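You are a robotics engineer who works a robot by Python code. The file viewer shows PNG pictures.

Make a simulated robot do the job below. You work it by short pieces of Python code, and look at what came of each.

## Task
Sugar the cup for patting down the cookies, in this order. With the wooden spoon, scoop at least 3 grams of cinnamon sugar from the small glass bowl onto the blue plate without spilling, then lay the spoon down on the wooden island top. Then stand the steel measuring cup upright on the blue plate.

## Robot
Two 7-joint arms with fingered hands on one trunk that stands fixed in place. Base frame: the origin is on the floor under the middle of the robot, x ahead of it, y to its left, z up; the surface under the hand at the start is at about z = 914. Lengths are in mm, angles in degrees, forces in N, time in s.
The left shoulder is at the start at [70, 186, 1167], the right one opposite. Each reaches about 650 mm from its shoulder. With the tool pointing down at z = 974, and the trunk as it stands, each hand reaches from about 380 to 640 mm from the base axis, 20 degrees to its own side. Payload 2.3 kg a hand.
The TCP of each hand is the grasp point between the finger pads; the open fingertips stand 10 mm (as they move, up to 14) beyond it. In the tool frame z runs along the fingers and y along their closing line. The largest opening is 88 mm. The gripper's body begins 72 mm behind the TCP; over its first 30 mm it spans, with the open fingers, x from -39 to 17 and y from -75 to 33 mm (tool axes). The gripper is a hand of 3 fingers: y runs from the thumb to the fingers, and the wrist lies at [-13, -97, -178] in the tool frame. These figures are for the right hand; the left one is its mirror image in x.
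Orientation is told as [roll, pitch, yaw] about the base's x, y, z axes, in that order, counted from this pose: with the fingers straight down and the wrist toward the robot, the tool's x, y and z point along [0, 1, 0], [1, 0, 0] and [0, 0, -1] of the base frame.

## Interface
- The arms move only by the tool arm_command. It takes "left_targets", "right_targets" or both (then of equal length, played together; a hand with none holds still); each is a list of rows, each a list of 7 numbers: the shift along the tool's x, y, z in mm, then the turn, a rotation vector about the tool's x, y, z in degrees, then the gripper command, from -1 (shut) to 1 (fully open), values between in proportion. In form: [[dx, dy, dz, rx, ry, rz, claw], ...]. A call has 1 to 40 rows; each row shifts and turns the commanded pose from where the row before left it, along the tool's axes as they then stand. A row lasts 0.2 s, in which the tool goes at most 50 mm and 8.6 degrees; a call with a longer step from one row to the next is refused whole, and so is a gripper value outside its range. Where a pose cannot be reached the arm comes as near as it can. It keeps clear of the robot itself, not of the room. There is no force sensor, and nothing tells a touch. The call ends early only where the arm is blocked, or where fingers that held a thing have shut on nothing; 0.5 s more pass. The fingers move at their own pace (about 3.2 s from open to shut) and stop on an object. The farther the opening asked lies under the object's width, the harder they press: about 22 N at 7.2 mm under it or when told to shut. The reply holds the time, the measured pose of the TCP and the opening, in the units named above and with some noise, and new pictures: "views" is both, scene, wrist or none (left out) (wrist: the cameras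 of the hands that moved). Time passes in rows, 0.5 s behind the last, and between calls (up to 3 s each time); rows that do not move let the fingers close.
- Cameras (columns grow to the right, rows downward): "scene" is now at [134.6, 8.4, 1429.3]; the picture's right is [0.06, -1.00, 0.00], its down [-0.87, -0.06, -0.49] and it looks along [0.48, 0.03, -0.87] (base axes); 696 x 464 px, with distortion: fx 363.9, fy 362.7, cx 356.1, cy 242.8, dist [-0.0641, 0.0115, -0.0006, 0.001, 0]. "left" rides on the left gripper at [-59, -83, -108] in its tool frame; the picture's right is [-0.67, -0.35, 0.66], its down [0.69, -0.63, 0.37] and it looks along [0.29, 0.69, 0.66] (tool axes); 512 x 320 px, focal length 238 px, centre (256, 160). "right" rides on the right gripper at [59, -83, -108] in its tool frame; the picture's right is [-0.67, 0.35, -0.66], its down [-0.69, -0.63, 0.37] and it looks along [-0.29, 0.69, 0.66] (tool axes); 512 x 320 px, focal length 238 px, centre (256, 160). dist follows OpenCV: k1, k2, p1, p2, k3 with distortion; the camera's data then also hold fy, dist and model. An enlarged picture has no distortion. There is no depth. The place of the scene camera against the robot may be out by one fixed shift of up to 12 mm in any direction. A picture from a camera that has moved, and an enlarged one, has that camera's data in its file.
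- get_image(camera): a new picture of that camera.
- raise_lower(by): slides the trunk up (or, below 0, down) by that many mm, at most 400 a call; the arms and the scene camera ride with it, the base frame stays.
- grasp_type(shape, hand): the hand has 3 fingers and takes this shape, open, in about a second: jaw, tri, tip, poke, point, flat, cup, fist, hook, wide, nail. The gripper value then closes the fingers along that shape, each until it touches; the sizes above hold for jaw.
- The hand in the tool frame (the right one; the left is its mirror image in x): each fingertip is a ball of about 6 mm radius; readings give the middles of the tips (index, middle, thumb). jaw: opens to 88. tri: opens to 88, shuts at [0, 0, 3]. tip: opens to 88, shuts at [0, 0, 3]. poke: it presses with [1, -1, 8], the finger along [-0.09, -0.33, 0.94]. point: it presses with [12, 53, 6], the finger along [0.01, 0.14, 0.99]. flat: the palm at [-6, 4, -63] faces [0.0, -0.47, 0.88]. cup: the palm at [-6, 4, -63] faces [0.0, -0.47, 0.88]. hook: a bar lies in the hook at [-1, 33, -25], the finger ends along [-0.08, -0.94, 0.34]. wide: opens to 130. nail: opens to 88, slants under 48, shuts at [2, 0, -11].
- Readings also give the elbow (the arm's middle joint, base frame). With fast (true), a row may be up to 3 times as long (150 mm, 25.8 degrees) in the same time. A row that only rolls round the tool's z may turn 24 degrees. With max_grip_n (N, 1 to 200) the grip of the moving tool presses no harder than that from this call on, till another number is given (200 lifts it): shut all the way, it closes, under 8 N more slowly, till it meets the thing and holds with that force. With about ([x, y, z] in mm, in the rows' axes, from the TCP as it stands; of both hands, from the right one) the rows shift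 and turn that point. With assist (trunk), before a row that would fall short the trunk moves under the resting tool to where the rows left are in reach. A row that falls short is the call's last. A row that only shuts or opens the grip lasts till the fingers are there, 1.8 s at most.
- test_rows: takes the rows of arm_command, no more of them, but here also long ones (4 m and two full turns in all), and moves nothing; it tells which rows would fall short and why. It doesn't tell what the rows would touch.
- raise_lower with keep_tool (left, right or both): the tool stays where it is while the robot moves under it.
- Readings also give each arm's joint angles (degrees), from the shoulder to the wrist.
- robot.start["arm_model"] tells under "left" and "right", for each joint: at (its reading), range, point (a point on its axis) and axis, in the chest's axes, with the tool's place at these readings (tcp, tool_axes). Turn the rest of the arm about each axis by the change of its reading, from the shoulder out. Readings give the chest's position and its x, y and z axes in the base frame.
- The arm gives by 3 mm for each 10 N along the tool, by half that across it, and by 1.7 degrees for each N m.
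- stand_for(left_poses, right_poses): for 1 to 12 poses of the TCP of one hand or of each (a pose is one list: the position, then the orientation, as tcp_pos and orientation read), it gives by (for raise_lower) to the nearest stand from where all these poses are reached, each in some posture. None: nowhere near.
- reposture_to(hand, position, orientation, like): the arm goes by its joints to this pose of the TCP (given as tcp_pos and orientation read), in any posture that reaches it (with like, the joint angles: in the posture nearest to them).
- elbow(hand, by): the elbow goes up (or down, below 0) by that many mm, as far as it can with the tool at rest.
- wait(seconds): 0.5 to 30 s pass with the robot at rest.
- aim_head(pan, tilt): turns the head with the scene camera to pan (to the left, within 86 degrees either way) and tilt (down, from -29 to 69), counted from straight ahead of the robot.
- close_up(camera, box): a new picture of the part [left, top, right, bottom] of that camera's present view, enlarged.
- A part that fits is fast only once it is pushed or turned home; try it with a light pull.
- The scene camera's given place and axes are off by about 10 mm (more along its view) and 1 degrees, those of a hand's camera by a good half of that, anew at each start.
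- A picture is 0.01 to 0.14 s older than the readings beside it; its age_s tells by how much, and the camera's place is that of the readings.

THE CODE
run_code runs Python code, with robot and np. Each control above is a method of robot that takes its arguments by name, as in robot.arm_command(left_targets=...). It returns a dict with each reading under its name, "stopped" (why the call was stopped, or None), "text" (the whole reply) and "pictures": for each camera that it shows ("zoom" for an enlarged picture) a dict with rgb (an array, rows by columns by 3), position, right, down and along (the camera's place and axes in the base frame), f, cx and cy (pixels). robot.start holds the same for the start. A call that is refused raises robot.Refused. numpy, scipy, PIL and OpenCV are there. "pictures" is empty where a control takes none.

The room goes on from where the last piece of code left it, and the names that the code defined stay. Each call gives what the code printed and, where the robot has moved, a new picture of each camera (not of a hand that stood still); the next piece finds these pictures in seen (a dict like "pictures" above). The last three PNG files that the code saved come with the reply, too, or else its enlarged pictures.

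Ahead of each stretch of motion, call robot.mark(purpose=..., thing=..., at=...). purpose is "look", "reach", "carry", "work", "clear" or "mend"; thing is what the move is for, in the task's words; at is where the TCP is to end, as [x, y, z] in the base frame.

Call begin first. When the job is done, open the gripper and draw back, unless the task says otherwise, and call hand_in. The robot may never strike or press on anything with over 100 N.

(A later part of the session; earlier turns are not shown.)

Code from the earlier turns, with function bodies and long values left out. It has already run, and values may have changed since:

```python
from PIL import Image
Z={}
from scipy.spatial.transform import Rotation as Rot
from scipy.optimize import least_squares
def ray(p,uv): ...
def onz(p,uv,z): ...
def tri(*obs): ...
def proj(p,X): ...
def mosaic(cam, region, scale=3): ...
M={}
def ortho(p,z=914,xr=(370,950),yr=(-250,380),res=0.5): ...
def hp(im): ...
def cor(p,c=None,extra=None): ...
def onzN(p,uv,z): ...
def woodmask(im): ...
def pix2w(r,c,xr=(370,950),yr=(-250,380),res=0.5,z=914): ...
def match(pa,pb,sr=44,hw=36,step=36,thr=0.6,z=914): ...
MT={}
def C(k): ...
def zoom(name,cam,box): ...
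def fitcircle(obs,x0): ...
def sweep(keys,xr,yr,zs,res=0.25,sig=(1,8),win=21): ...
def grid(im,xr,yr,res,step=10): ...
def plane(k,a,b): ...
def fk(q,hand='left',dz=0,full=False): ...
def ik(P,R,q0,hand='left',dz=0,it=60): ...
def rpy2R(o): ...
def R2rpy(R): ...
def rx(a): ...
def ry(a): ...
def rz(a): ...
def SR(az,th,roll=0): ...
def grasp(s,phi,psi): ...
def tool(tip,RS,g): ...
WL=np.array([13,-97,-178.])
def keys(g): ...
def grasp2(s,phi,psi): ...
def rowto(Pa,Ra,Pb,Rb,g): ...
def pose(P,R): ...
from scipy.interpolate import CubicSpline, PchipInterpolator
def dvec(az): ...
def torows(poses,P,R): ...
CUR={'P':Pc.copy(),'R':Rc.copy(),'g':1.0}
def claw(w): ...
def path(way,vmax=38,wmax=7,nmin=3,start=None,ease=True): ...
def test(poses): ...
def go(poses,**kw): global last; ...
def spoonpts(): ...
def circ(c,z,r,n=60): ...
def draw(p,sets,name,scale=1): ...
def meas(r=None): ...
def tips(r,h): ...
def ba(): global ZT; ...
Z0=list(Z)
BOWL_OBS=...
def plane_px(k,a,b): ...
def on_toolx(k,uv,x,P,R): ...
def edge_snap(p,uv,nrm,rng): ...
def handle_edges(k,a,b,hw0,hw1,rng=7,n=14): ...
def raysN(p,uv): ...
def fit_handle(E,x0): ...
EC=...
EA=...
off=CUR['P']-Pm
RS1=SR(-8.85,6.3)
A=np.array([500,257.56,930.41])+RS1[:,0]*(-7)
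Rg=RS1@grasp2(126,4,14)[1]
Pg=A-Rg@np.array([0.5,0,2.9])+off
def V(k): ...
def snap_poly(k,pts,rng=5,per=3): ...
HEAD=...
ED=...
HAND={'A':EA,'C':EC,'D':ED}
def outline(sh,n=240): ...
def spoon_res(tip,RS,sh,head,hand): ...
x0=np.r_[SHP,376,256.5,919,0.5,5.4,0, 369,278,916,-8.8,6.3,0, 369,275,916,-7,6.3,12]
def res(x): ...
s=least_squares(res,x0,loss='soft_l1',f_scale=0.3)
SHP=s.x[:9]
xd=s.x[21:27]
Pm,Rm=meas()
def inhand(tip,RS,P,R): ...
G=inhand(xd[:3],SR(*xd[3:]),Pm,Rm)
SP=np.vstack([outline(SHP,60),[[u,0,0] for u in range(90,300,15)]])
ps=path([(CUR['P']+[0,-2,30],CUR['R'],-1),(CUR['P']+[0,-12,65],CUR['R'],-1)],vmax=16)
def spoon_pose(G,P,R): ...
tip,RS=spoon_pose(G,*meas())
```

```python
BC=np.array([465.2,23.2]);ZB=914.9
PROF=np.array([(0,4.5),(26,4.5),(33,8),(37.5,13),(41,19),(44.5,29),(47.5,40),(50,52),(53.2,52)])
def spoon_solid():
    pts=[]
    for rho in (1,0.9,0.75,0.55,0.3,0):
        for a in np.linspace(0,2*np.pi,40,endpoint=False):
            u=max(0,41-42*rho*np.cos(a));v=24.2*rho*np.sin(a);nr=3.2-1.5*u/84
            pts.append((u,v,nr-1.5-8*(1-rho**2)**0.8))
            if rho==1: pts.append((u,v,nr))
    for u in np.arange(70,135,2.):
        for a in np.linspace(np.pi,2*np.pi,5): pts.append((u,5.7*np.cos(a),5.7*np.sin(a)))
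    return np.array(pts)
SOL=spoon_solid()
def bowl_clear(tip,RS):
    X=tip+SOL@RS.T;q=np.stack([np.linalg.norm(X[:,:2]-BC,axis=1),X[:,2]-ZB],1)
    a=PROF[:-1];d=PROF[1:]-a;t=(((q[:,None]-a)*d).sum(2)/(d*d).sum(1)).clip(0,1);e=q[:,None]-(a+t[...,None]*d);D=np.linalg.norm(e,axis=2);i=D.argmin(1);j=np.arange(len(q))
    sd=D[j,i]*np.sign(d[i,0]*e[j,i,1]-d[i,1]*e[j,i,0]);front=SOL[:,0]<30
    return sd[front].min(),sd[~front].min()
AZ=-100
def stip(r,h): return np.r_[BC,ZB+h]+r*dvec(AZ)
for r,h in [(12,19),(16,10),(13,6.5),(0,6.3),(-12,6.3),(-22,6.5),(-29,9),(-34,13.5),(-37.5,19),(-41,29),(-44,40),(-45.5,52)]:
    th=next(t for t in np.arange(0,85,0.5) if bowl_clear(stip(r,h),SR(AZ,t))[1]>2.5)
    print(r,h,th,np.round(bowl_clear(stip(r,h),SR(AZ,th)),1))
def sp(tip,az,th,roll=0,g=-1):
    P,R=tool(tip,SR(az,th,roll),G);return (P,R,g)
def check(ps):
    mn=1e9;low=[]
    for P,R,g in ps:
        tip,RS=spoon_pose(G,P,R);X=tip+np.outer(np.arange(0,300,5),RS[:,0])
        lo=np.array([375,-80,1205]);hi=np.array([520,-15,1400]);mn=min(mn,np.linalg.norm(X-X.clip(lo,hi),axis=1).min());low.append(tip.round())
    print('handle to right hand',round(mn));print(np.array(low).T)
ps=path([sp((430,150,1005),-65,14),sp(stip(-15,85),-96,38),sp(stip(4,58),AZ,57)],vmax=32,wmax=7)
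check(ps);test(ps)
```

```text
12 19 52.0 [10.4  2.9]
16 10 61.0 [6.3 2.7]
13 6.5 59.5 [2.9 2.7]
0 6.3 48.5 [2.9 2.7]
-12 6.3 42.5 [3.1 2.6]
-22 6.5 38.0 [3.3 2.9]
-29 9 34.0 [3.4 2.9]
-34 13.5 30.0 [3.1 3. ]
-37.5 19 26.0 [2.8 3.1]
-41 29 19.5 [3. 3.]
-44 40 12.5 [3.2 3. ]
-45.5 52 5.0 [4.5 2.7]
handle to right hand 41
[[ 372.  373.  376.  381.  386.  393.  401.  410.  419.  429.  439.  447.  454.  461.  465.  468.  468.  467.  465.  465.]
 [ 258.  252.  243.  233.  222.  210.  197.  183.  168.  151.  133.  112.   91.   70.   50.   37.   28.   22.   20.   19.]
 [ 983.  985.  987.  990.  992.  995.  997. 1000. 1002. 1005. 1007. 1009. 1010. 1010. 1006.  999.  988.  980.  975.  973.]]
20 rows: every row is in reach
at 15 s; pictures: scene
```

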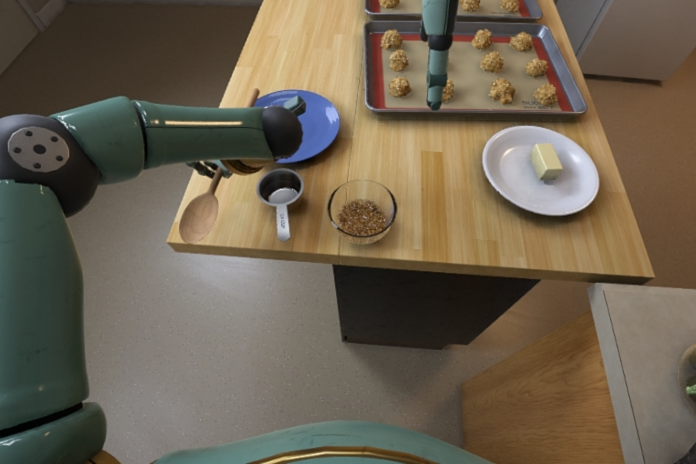

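```python
fut=[sp(stip(13,7),AZ,60),sp(stip(-22,6.5),AZ,38),sp(stip(-41,29),AZ,19.5),sp(stip(-43,70),AZ,-3),sp((640,190,985),-115,-2),sp((640,190,950),-115,0),sp((636,185,932),-100,28,10),sp((640,180,932),-92,52,22)]
test(ps+fut)
go(ps)
M['l2']=mosaic('left',[60,40,512,320],2.5);M['s2_']=mosaic('scene',[250,60,520,290],4);M['r2_']=mosaic('right',[0,100,260,320],4)
Z.pop('l2',None)
tip,RS=spoon_pose(G,*meas())
sets=[(tip+SP@RS.T,(255,0,0)),(circ(BC,966.9,53.1),(0,255,0))]
draw(C('l2'),sets,'a.png');draw(C('s2_'),sets,'b.png');draw(C('r2_'),sets,'c.png')
```

```text
28 rows: every row is in reach
t: 19.7
left_tcp_pos: [451.7, -46.0, 1078.2]
left_orientation: [-62.5, -5.8, -5.0]
left_finger_gap: 9.0
left_shape: jaw
left_fingertips: [[-4.8, 8.2, 3.1], [8.7, 6.7, 3.4], [0.0, -12.0, 2.4]]
left_joint angles: [93.1, 38.9, 79.5, 108.3, 30.5, 18.2, -49.5]
left_elbow: [262.7, 312.8, 1176.2]
right_tcp_pos: [454.1, -37.5, 1219.6]
right_orientation: [-0.1, 0.0, -0.1]
right_finger_gap: 87.7
right_shape: jaw
right_fingertips: [[4.5, 49.0, 1.3], [-8.2, 50.2, 3.3], [-0.1, -49.6, 1.4]]
right_joint angles: [162.9, -10.3, 21.2, 69.9, -13.6, -56.7, 28.2]
right_elbow: [154.2, -135.5, 1373.4]
left joints allow a turn about the tool's z of: [100.0, -120.0]
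trunk travel left (down, up): [-725.0, 115.0]
chest position: [6.4, 1.7, 1166.7]
chest axes: [[1.0, 0.0, -0.005], [0.0, 1.0, -0.0013], [0.005, 0.0013, 1.0]]
head pan, tilt: [3.7, 60.7]
stopped None aim [453.9, -44.0, 1078.2, -62.7, -5.6, -5.1]
at 20 s; pictures: scene, left, a.png, b.png, c.png
```

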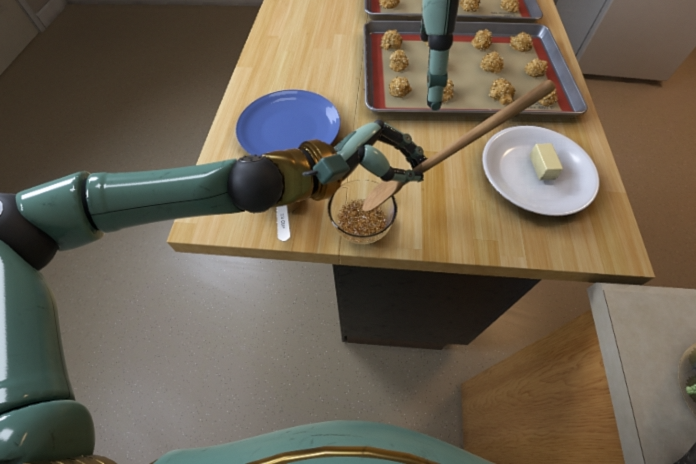

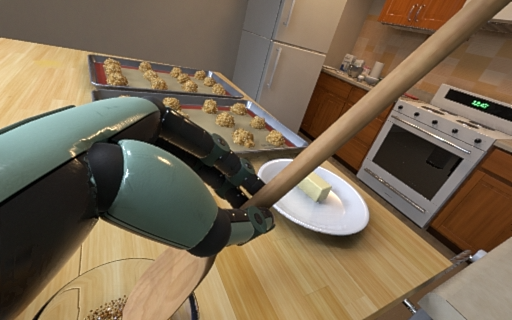

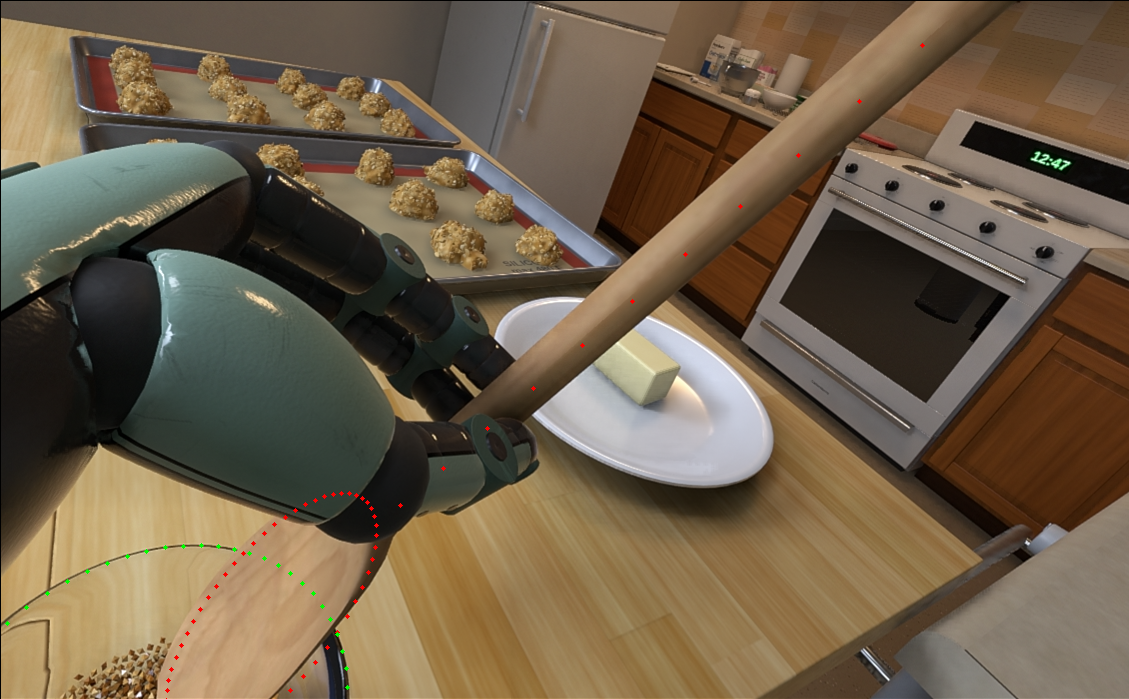

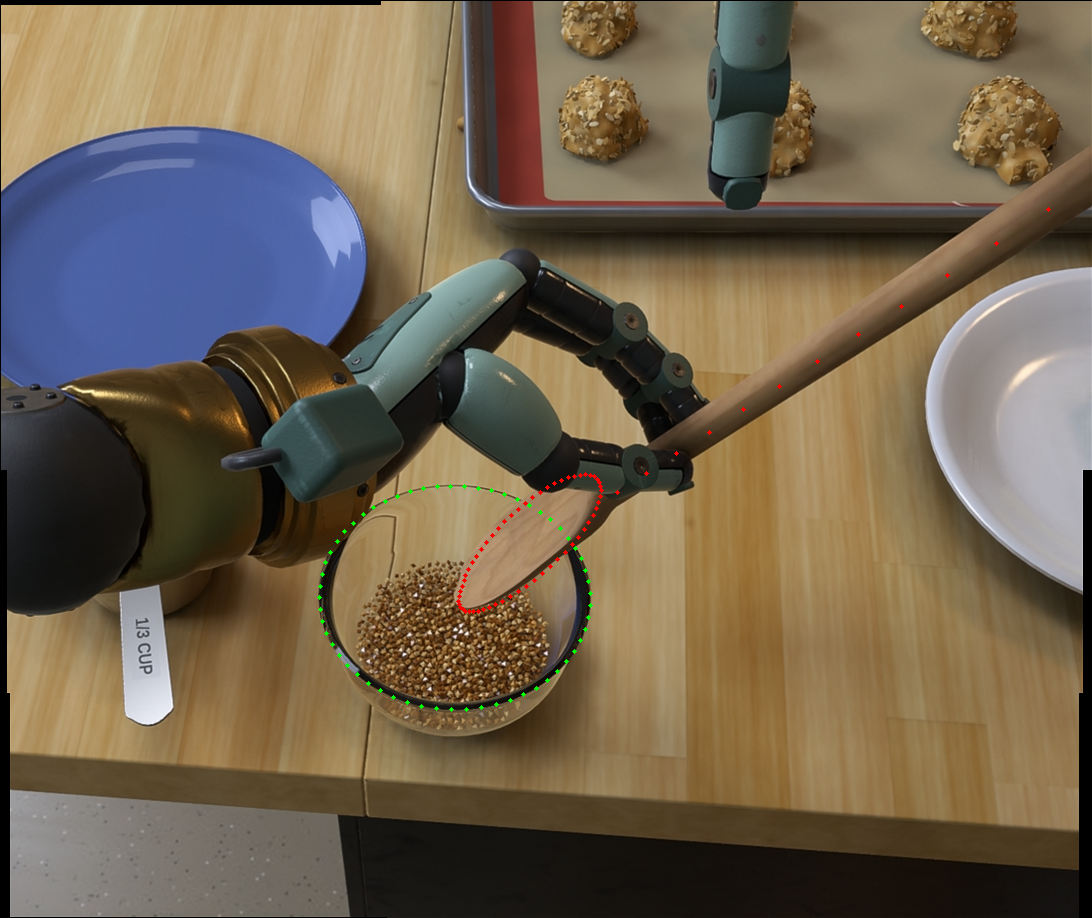

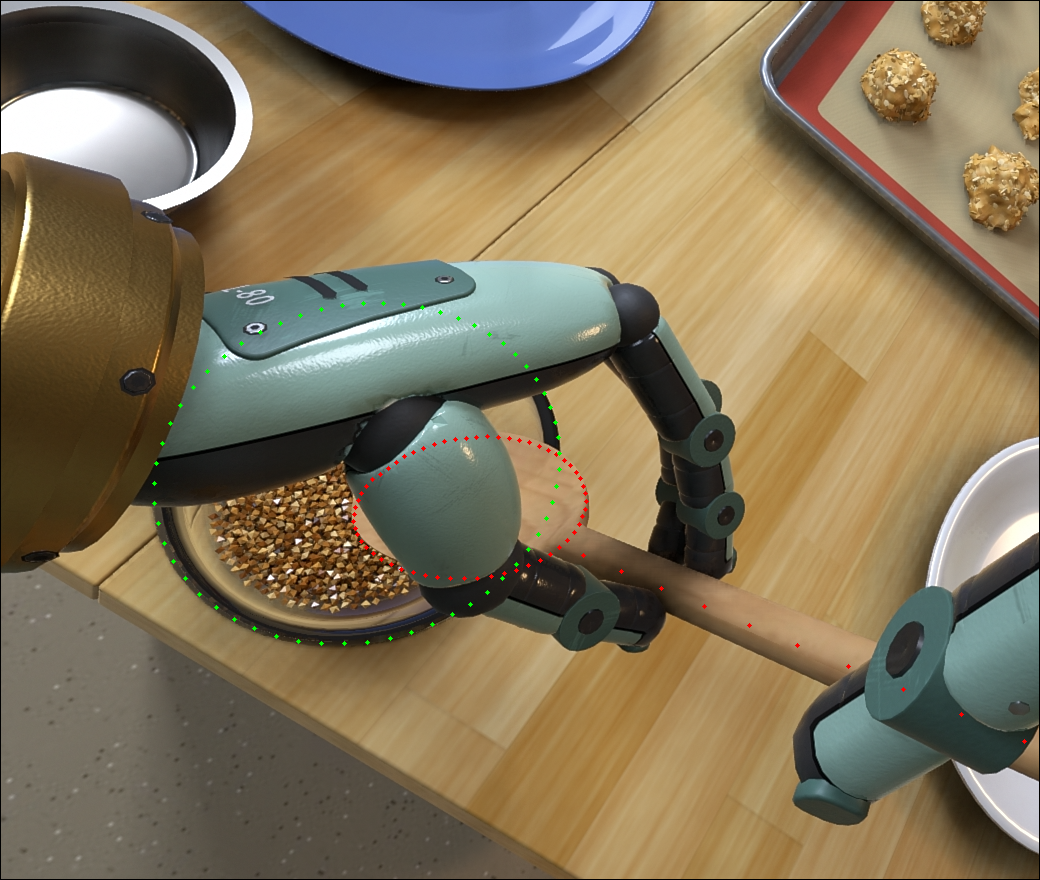

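```python
for a,b in [('s0','l2'),('r0','l2')]:
    MT[a,b]=match(M[a],M[b],sr=16,hw=24,step=16,thr=0.55);print(len(MT[a,b]))
for a,b in [('s0','s2_'),('r0','r2_')]:
    MT[a,b]=match(M[a],M[b],sr=10,hw=30,step=40,thr=0.6);print(len(MT[a,b]))
import io,contextlib
buf=io.StringIO()
with contextlib.redirect_stdout(buf): ba()
L=buf.getvalue().split('\n');print(L[0]);print(L[-2])
for k in Z0:
    if k in Z: Z[k]['extra']=M[k[0]+'0']['extra']
print(fitcircle(BOWL_OBS+[('l2',[(10,621),(100,566),(200,544),(349,680)])],[460,20,965,53]))
def fit_spoon(head,hand,tip,RS):
    f=lambda x:np.r_[spoon_res(tip+x[:3],RS@Rot.from_rotvec(x[3:],degrees=True).as_matrix(),SHP,head,hand),x*0.03]
    s=least_squares(f,np.zeros(6),loss='soft_l1',f_scale=0.3);print('change',s.x.round(2),'res',np.median(abs(s.fun)).round(2),np.percentile(abs(s.fun),90).round(2))
    return tip+s.x[:3],RS@Rot.from_rotvec(s.x[3:],degrees=True).as_matrix()
def angles(RS):
    a=Rot.from_matrix(RS).as_euler('ZYX',degrees=True);return np.array([a[0],-a[1],a[2]]).round(1)
head=[('l2',snap_poly('l2',[(262,526),(215,568),(178,620),(159,668),(157,690)],4)),('l2',snap_poly('l2',[(274,690),(312,649),(343,600),(364,560)],3)),
('s2_',snap_poly('s2_',[(535,492),(495,525),(468,565),(458,595),(466,610),(495,603),(535,576),(570,541),(592,508)],3)),
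('r2_',snap_poly('r2_',[(505,433),(545,443),(578,468),(589,500),(586,522)],3)),('r2_',snap_poly('r2_',[(353,512),(358,533),(372,550)],3,2))]
hand=[('l2',handle_edges('l2',(540,378),(925,32),26,32,7)),('s2_',handle_edges('s2_',(725,414),(1070,186),16,24,6)),('r2_',handle_edges('r2_',(690,587),(820,648),20,24,6))]
tip,RS=fit_spoon(head,hand,*spoon_pose(G,*meas()));print(tip,angles(RS))
G=inhand(tip,RS,*meas());print('wrist in spoon frame',G[0]+G[1]@WL)
sets=[(tip+SP@RS.T,(255,0,0))]
draw(C('l2'),sets,'a.png');draw(C('s2_'),sets,'b.png');draw(C('r2_'),sets,'c.png')
```

```text
205
83
116
86
{'scene': array([-1.74, -6.81,  9.36,  0.23, -0.33, -0.92]), 'left': array([ 4.04,  3.8 ,  8.86,  0.25, -0.12,  0.11]), 'right': array([-1.28,  3.63,  1.57, -0.12, -0.26,  0.47])} 915.388653113253
{'s0': array([-0.03,  0.13,  0.03,  0.01,  0.  , -0.01]), 'l0': array([-0.01,  0.14, -0.18,  0.05, -0.04,  0.04]), 'r0': array([-0.01,  0.06, -0.07, -0.  ,  0.01,  0.  ]), 'l1': array([ 0.2 ,  0.17, -0.09, -0.05,  0.03, -0.08]), 'r1': array([ 0.04, -0.02,  0.06, -0.01,  0.  ,  0.  ]), 's1': array([ 0.01, -0.1 , -0.07, -0.01, -0.  , -0.  ]), 'l_b': array([-0.04, -0.43, -0.11,  0.1 , -0.01,  0.01]), 's_b': array([-0.01, -0.01,  0.01,  0.01,  0.  , -0.01]), 'r_b': array([-0.01,  0.01,  0.  ,  0.  , -0.01,  0.01]), 'l2': array([-0.11,  0.16,  0.43, -0.09,  0.01,  0.04]), 's2_': array([ 0.02, -0.03,  0.04, -0.  , -0.01,  0.  ]), 'r2_': array([-0.04, -0.01,  0.01,  0.01, -0.01,  0.01])}
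(array([464.1,  23.8, 967.3,  53.1]), array([ 0.2, -0. ,  0.1,  0. ,  0.2, -0.5,  0.1,  0.3, -0.2, -0.6, -0.1, -0.9, -0.5,  0.3, -0.8, -0.1,  0.2, -0.9,  0. ,  0.2, -0.3, -0.6,  0.4, -0.3,  0.3,  1.2, -0. ,  0.5,  1.4,  0.4]))
change [-0.68  2.58  1.59  0.33  0.47  0.34] res 0.27 1.25
[461.86638223  20.17662687 974.67772935] [-99.5  56.3   0.1]
handle at tool x=0 [ 0.   -1.06  1.58] s 123.4 dir [-0.994  0.041  0.106] tip [122.6  -6.1 -11.5] normal [-0.1    0.119 -0.988]
wrist in spoon frame [  87.5098422  -114.94743205  164.68289422]
at 20 s; pictures: a.png, b.png, c.png
```

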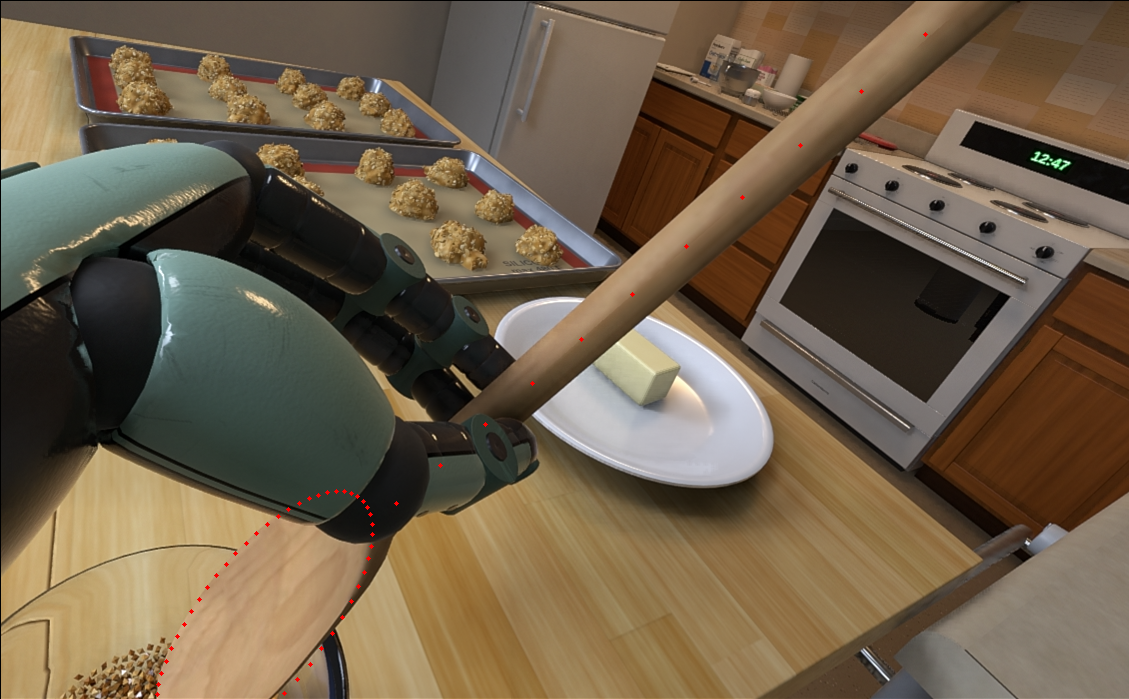

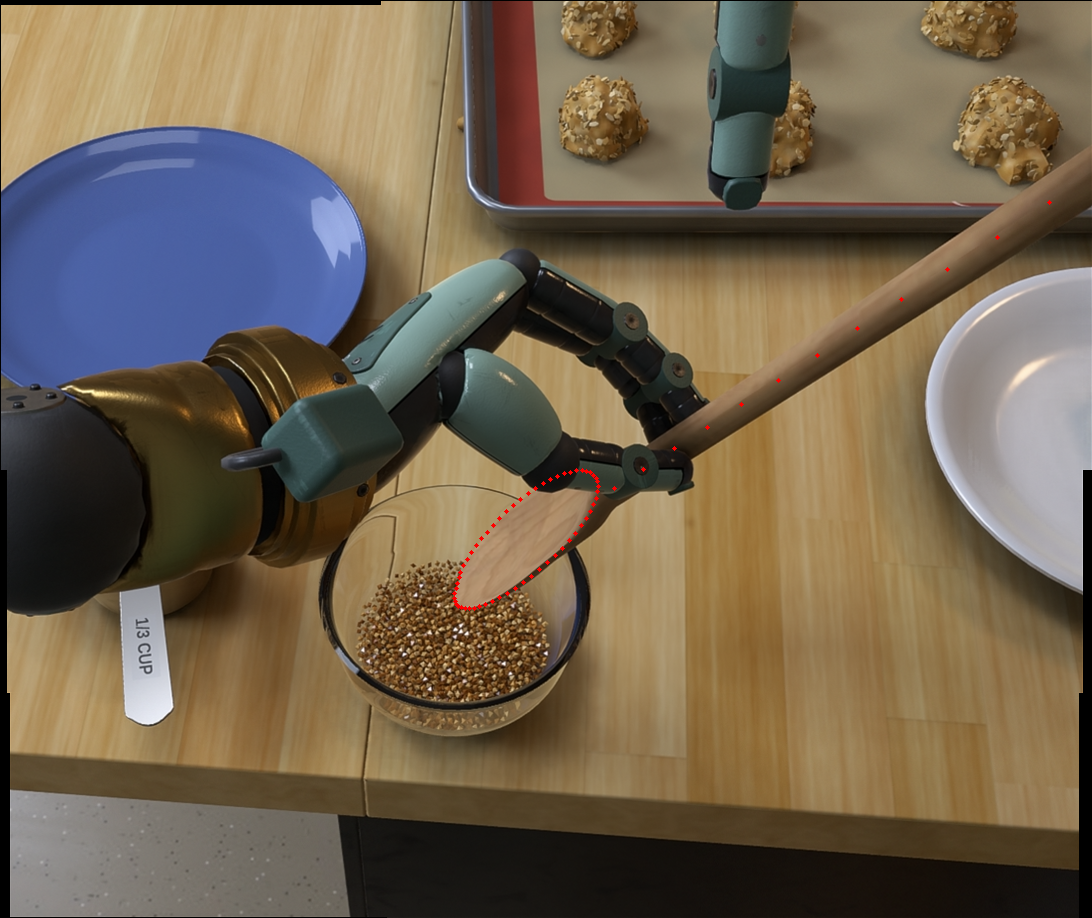

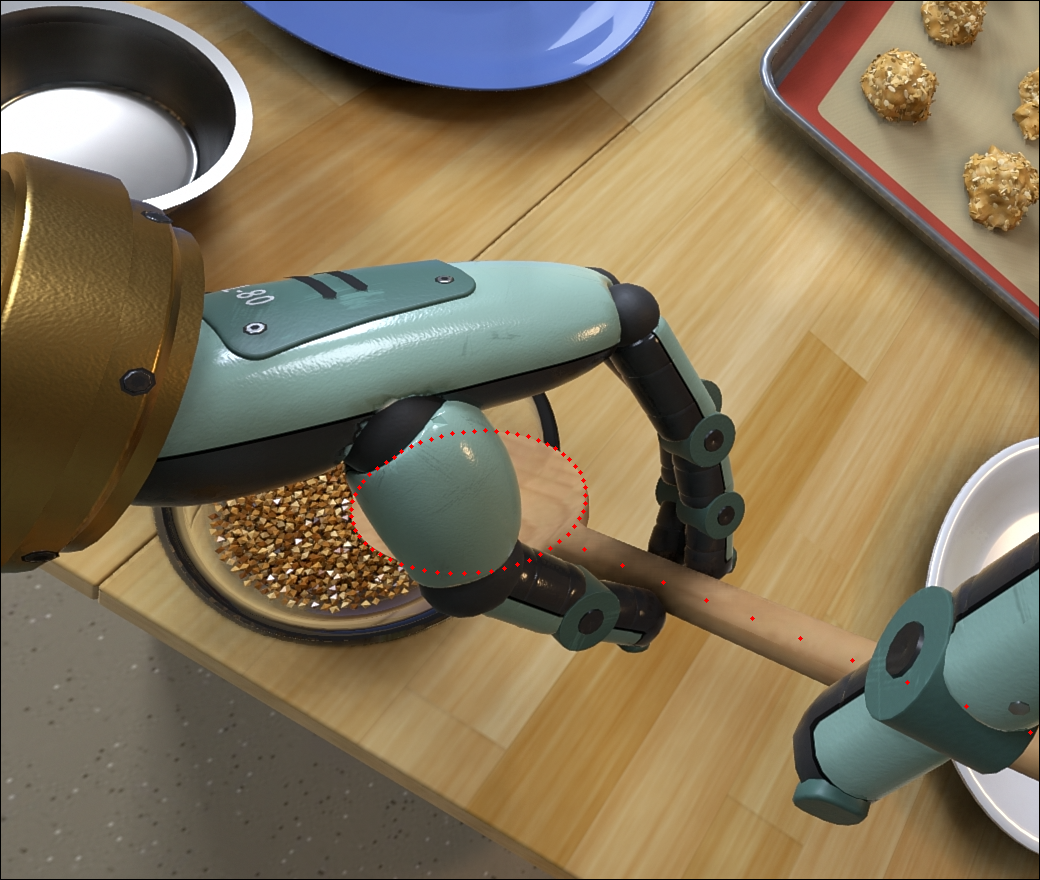

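```python
BC=np.array([464.1,23.8]);ZB=915.3
def zoomx(name,cam,box,like):
    zoom(name,cam,box);Z[name]['extra']=M[like]['extra'] if like else np.zeros(6)
zoomx('lz','left',[100,235,236,320],'l2');zoomx('sz','scene',[330,155,446,232],'s2_');zoomx('rz','right',[75,200,171,260],'r2_')
for k,n in [('lz','a.png'),('sz','b.png'),('rz','c.png')]: draw(C(k),[(tip+SP@RS.T,(255,0,0))],n,2)
```

```text
at 20 s; pictures: a.png, b.png, c.png
```

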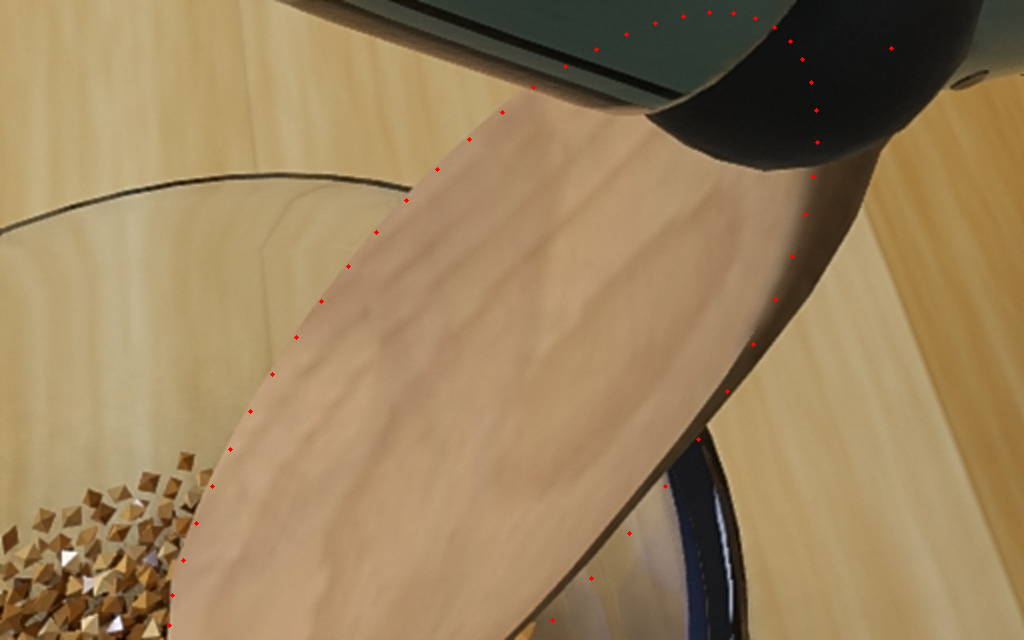

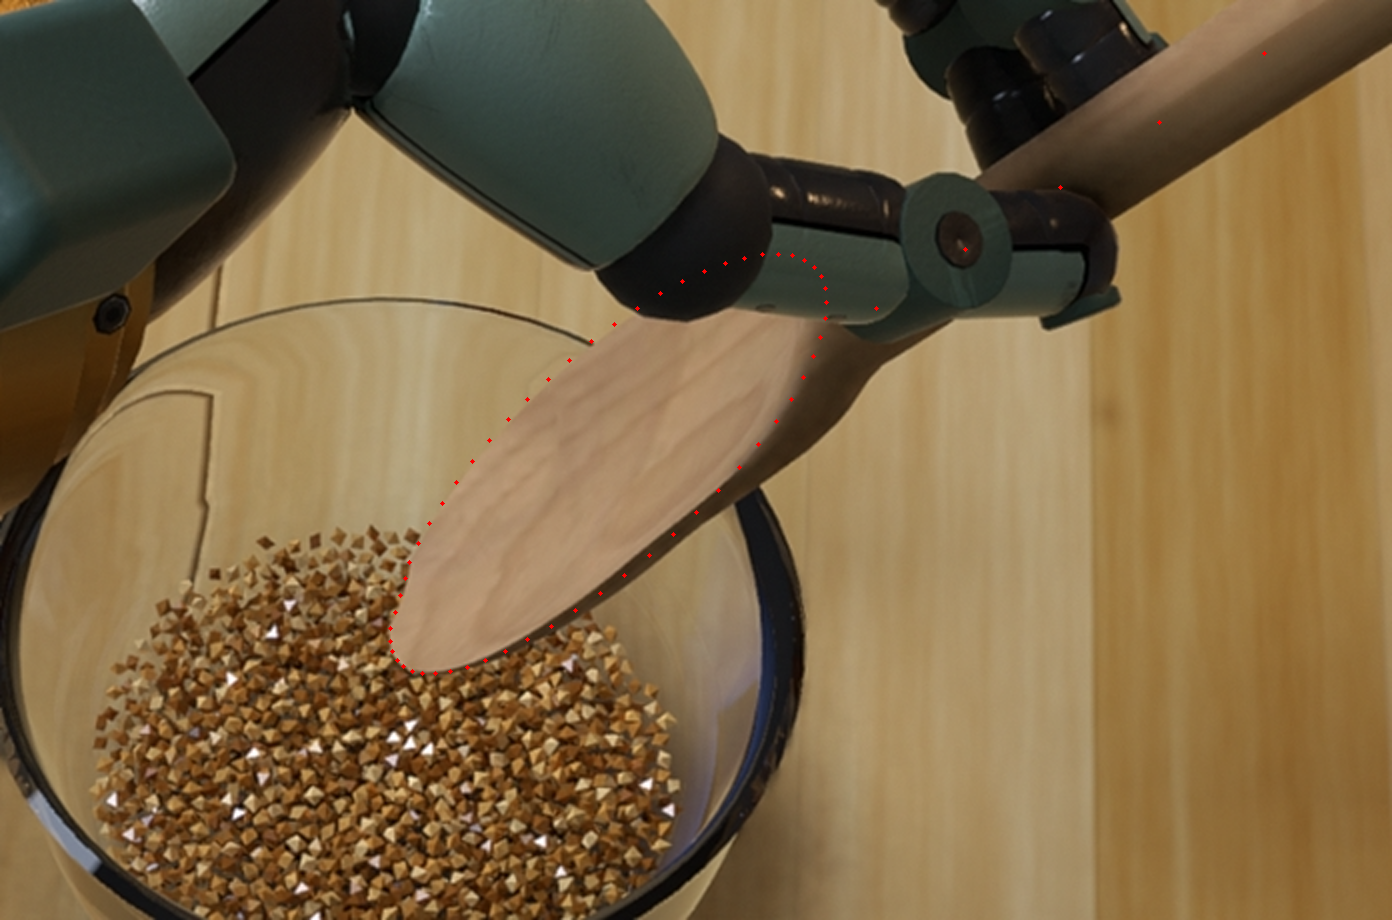

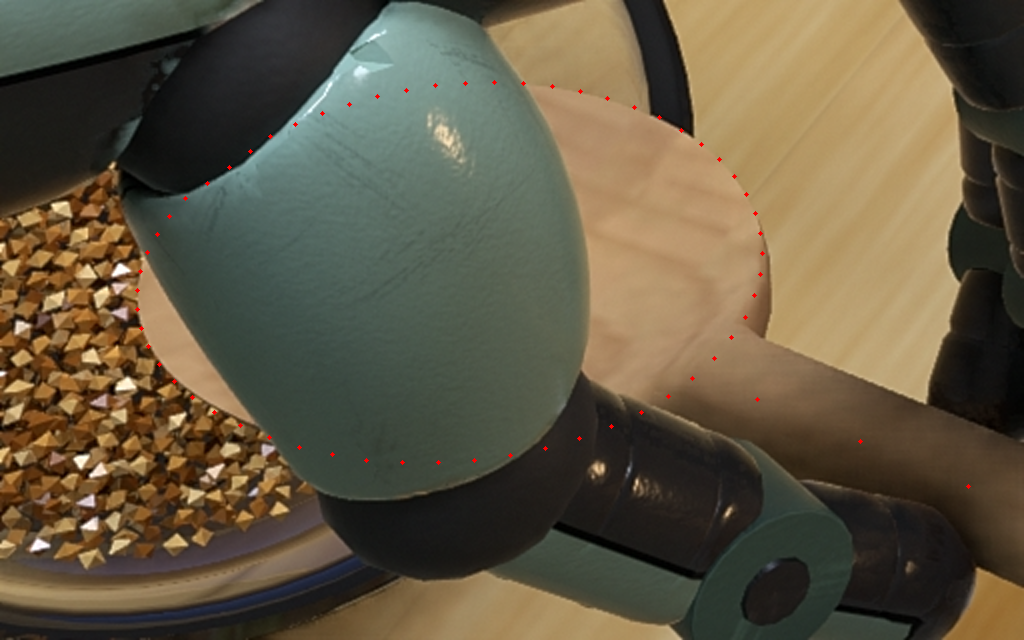

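```python
H2=lambda a:np.array(a,float)/2-0.25
HEAD['E']=[('lz',snap_poly('lz',H2([(510,95),(440,160),(350,258),(275,372),(215,488),(177,570),(171,625)]),2)),('lz',snap_poly('lz',H2([(512,630),(590,545),(670,450),(735,355),(785,260)]),2)),
('sz',snap_poly('sz',H2([(625,320),(550,385),(480,462),(425,545),(393,620),(397,660),(430,672),(500,648),(580,600),(680,518),(750,435),(795,360)]),2)),
('rz',snap_poly('rz',H2([(545,85),(620,99),(695,137),(750,200)]),2)),('rz',snap_poly('rz',H2([(142,275),(143,325),(175,375),(235,413)]),2))]
HAND['E']=hand
HEAD['A']=[h for h in HEAD['A']]
def outline(sh,n=240):
    a=np.linspace(0,2*np.pi,n);c=np.cos(a);s=np.sin(a)
    u=np.maximum(sh[0]/2*(1-c),1.0)-1.0
    v=sh[1]*s*(1+sh[3]*c+(sh[2]-2)*c*c)+sh[9]+sh[10]*c+sh[11]*c*c
    return np.stack([u,v,sh[4]+(sh[5]-sh[4])*u/sh[0]+sh[6]*(1-c*c)+sh[12]*c*s+sh[13]*c*(1-c*c)],1)
x0=np.r_[SHP[:9],np.zeros(5),376,256.5,918,0.5,5.4,-5, 371,276,917,-8.5,6,-5, 370,271,918,-6,5.4,7,tip,angles(RS)]
def res(x): return np.concatenate([spoon_res(x[14+6*i:17+6*i],SR(*x[17+6*i:20+6*i]),x[:14],HEAD[k],HAND[k]) for i,k in enumerate('ACDE')]+[(x[4:7]-[2,0,0])*0.05,x[9:14]*0.1])
s=least_squares(res,x0,loss='soft_l1',f_scale=0.3);SHP=s.x[:14];print(SHP.round(2),np.median(abs(s.fun)),np.percentile(abs(s.fun),90));print(s.x[14:].reshape(4,6).round(2))
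tip=s.x[32:35];RS=SR(*s.x[35:38]);G=inhand(tip,RS,*meas());print('wrist in spoon frame',G[0]+G[1]@WL)
SP=np.vstack([outline(SHP,60),[[u,0,0] for u in range(90,300,15)]])
for k,n in [('lz','a.png'),('sz','b.png')]: draw(C(k),[(tip+SP@RS.T,(255,0,0))],n,1.5)
```

```text
[83.77 24.16  2.02 -0.    3.13  1.51  1.18  5.59  0.48 -0.07  0.06  0.13  0.3  -0.54] 0.10705860323477578 0.404082130737088
[[376.68 256.99 918.44   0.29   5.57  -7.57]
 [371.31 276.83 918.11  -8.68   5.84  -6.7 ]
 [370.73 272.02 918.27  -6.23   5.26   6.88]
 [462.47  20.59 974.09 -99.96  56.4   -0.62]]
handle at tool x=0 [ 0.   -1.09  1.32] s 124.1 dir [-0.994  0.037  0.104] tip [123.4  -5.6 -11.6] normal [-0.098  0.138 -0.986]
wrist in spoon frame [  89.02744094 -118.27996693  162.17365833]
at 20 s; pictures: a.png, b.png
```

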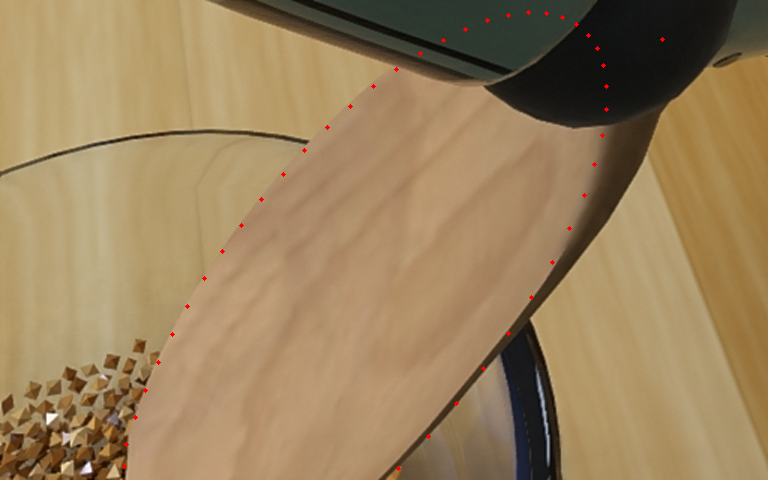

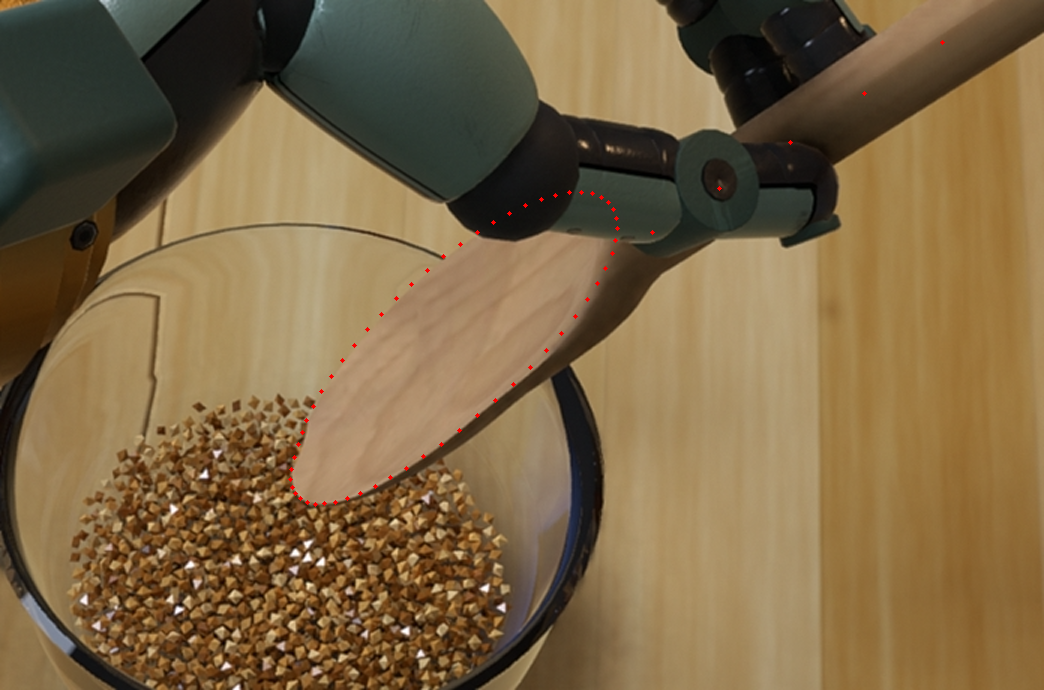

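```python
extra=[(u,v,-7.0*min(1,(u-35)/25)) for u in range(45,82,3) for v in np.linspace(-1,1,7)*0.85*24.2*np.sqrt(1-((u-41)/42)**2)]
SOL=np.vstack([spoon_solid(),extra])
OFF=CUR['P']-meas()[0];ROFF=CUR['R']@meas()[1].T;print(OFF)
def sp(tip,az,th,roll=0,g=-1):
    P,R=tool(tip,SR(az,th,roll),G);return (P+OFF,ROFF@R,g)
def minth(r,h,m=3): return next(t for t in np.arange(0,85,0.5) if bowl_clear(stip(r,h),SR(AZ,t))[1]>m)
def spath(keys,vtip=8,wmax=4,first=None):
    # keys: (x,y,z,az,th,roll[,speed]) for the spoon's tip; interpolated in the spoon's own terms
    t0,R0_=spoon_pose(G,CUR['P']-OFF,ROFF.T@CUR['R'])
    K=np.array([np.r_[t0,angles(R0_)] if first is None else first]+[k[:6] for k in keys],float);vs=[k[6] if len(k)>6 else vtip for k in keys]
    seg=[max(np.linalg.norm(K[i+1,:3]-K[i,:3])/vs[i],np.linalg.norm(K[i+1,3:]-K[i,3:])/wmax,1e-3) for i in range(len(K)-1)]
    t=np.r_[0,np.cumsum(seg)];f=PchipInterpolator(t,K);n=2
    while True:
        k=np.arange(n);w=np.minimum(1,np.minimum(k+0.7,n-k-0.3)/3)
        if w.sum()>=t[-1]: break
        n+=1
    X=f(np.cumsum(w)/w.sum()*t[-1]);return [sp(x[:3],*x[3:]) for x in X],X
def bk(r,h,th=None,v=5,roll=0): return np.r_[stip(r,h),AZ,minth(r,h) if th is None else th,roll,v]
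keys=[bk(18,24,62,11),bk(13,9,60),bk(4,6.5),bk(-10,6.3),bk(-21,6.5),bk(-28,8.7)]
ps,X=spath(keys)
for x in X: print(x.round(1),np.round(bowl_clear(x[:3],SR(*x[3:])),1))
robot.mark(purpose='work',thing='cinnamon sugar in the small glass bowl',at=[float(v) for v in ps[-1][0].round()])
if test(ps) and min(min(bowl_clear(x[:3],SR(*x[3:]))) for x in X)>2: go(ps)
def views(tag,sbox=[290,130,470,260],rbox=[0,140,200,300],over=True):
    Z['l'+tag]=mosaic('left',[0,0,512,320],2);Z['s'+tag]=mosaic('scene',sbox,6);Z['r'+tag]=mosaic('right',rbox,5)
    tip,RS=spoon_pose(G,*meas());print('spoon by hand',tip.round(1),angles(RS))
    sets=[(tip+SP@RS.T,(255,0,0)),(circ(BC,967.3,53.1),(0,255,0))] if over else []
    for c,n in zip('lsr','abc'): draw(C(c+tag),sets,n+'.png')
views('_e')
```

```text
[2.15157458 2.01197006 0.04411532]
[ 462.3   19.   971.2 -100.    57.    -0.5] [31.8 34.3]
[ 461.9   15.3  964.4 -100.    58.4   -0.4] [26.5 27.8]
[ 461.4   10.5  954.6 -100.    60.3   -0.2] [18.8 18.8]
[ 461.1    7.1  945.4 -100.    61.6   -0. ] [12.5 11.8]
[ 461.     6.1  938.3 -100.    62.     0. ] [10.4  7.6]
[ 461.1    6.9  932.5 -100.    61.7    0. ] [9.8 5.4]
[ 461.4    8.5  927.7 -100.    61.     0. ] [8.7 3.2]
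[ 461.8   10.8  924.5 -100.    60.1    0. ] [5.6 1.8]
[ 462.5   14.5  922.7 -100.    58.7    0. ] [3.8 2. ]
[ 463.4   19.7  921.8 -100.    56.6    0. ] [2.9 3.3]
[ 464.2   24.5  921.7 -100.    53.4    0. ] [2.9 4.1]
[ 465.1   29.3  921.6 -100.    49.4    0. ] [2.9 3.6]
[ 465.9   34.   921.6 -100.    45.7    0. ] [3.  3.2]
[ 466.8   38.9  921.6 -100.    42.5    0. ] [3.1 2.8]
[ 467.6   43.6  921.8 -100.    39.5    0. ] [3.3 2.8]
[ 468.3   47.8  922.5 -100.    37.     0. ] [3.8 3.3]
[ 468.8   50.3  923.5 -100.    35.6    0. ] [3.6 3.5]
[ 469.    51.4  924.  -100.    35.     0. ] [3.6 3.6]
18 rows: every row is in reach
spoon by hand [462.5  20.6 974.1] [-100.    56.4   -0.6]
at 20 s; pictures: scene, a.png, b.png, c.png
```

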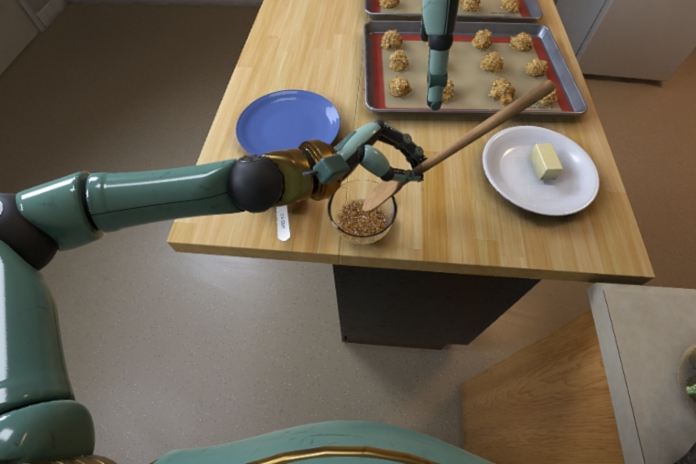

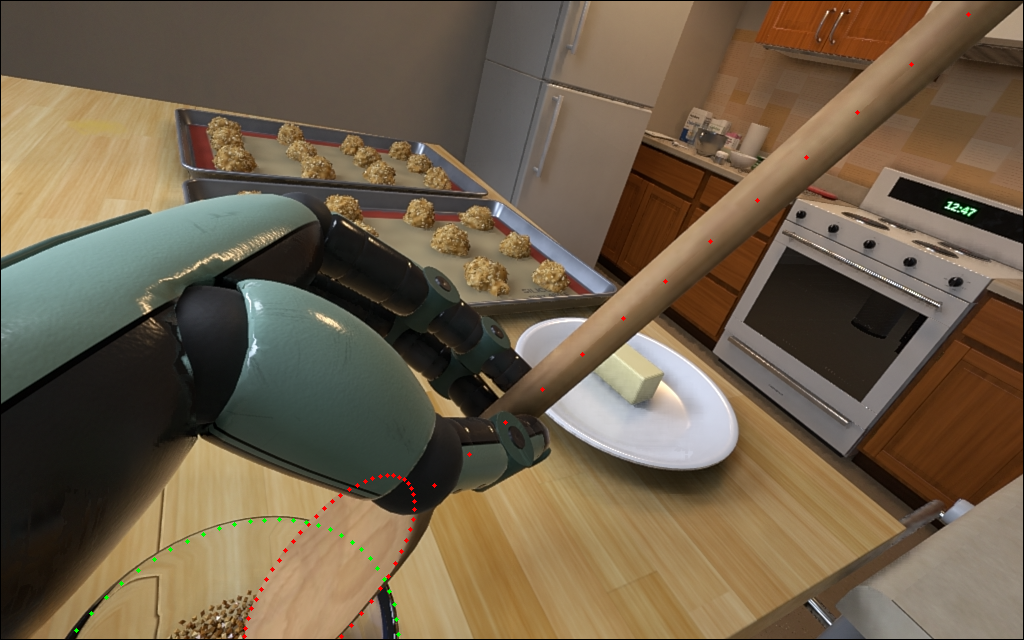

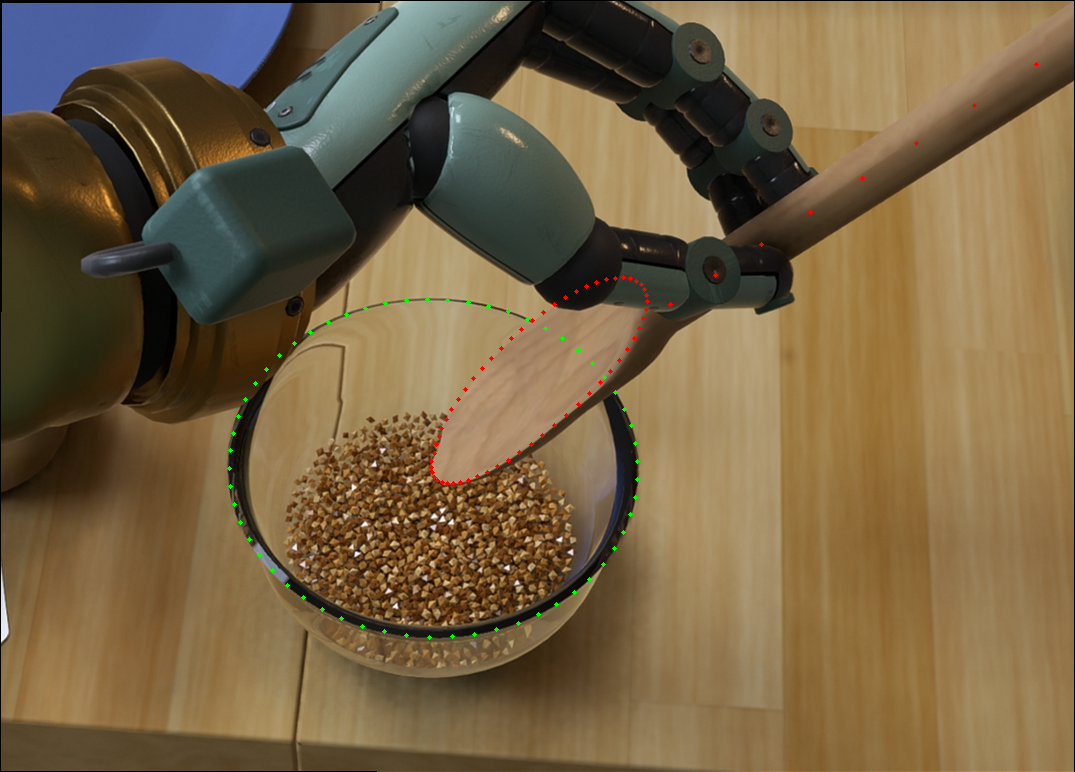

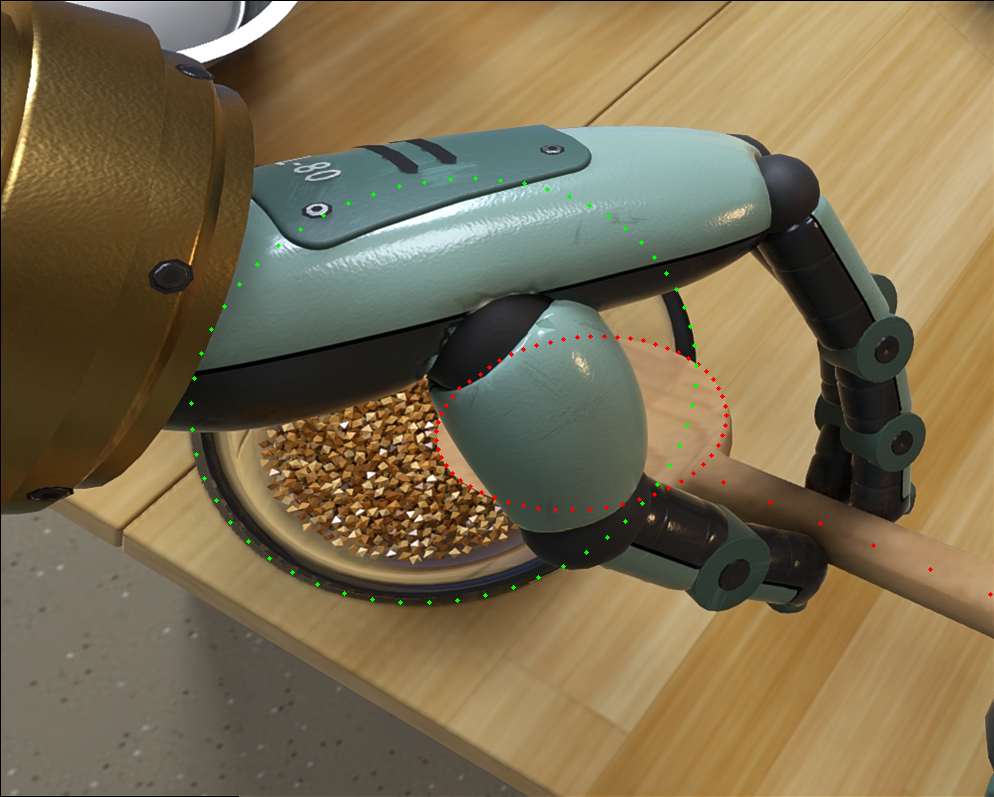

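```python
keys=[bk(16,24,62,11),bk(11,9,60.5),bk(3,6.5),bk(-10,6.3),bk(-21,6.5),bk(-28,8.7)]
ps,X=spath(keys)
mc=min(min(bowl_clear(x[:3],SR(*x[3:]))) for x in X);print(mc)
if test(ps) and mc>2: go(ps)
views('_e')
```

```text
2.7923764804203817
18 rows: every row is in reach
t: 23.8
left_tcp_pos: [454.0, -47.0, 995.1]
left_orientation: [-41.0, -7.3, -7.3]
left_finger_gap: 6.7
left_shape: jaw
left_fingertips: [[-4.8, 8.2, 3.1], [8.7, 6.7, 3.4], [-0.2, -11.9, 3.4]]
left_joint angles: [94.8, 29.3, 69.8, 105.4, 30.2, 30.4, -58.4]
left_elbow: [278.5, 278.9, 1177.4]
right_tcp_pos: [454.1, -37.8, 1219.6]
right_orientation: [-0.1, 0.0, -0.1]
right_finger_gap: 87.7
right_shape: jaw
right_fingertips: [[4.5, 49.0, 1.3], [-8.2, 50.2, 3.3], [-0.1, -49.6, 1.4]]
right_joint angles: [162.8, -10.4, 21.2, 69.7, -13.6, -56.9, 28.3]
right_elbow: [154.2, -136.9, 1374.4]
left joints allow a turn about the tool's z of: [100.0, -110.0]
trunk travel left (down, up): [-725.0, 115.0]
chest position: [6.3, 1.1, 1166.4]
chest axes: [[1.0, 0.0, -0.005], [0.0, 1.0, -0.0007], [0.005, 0.0007, 1.0]]
head pan, tilt: [3.7, 60.7]
stopped None aim [454.5, -46.0, 996.4, -41.2, -7.5, -7.3]
spoon by hand [470.4  52.5 922.8] [-99.9  35.   -0.5]
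at 28 s; pictures: scene, left, a.png, b.png, c.png
```

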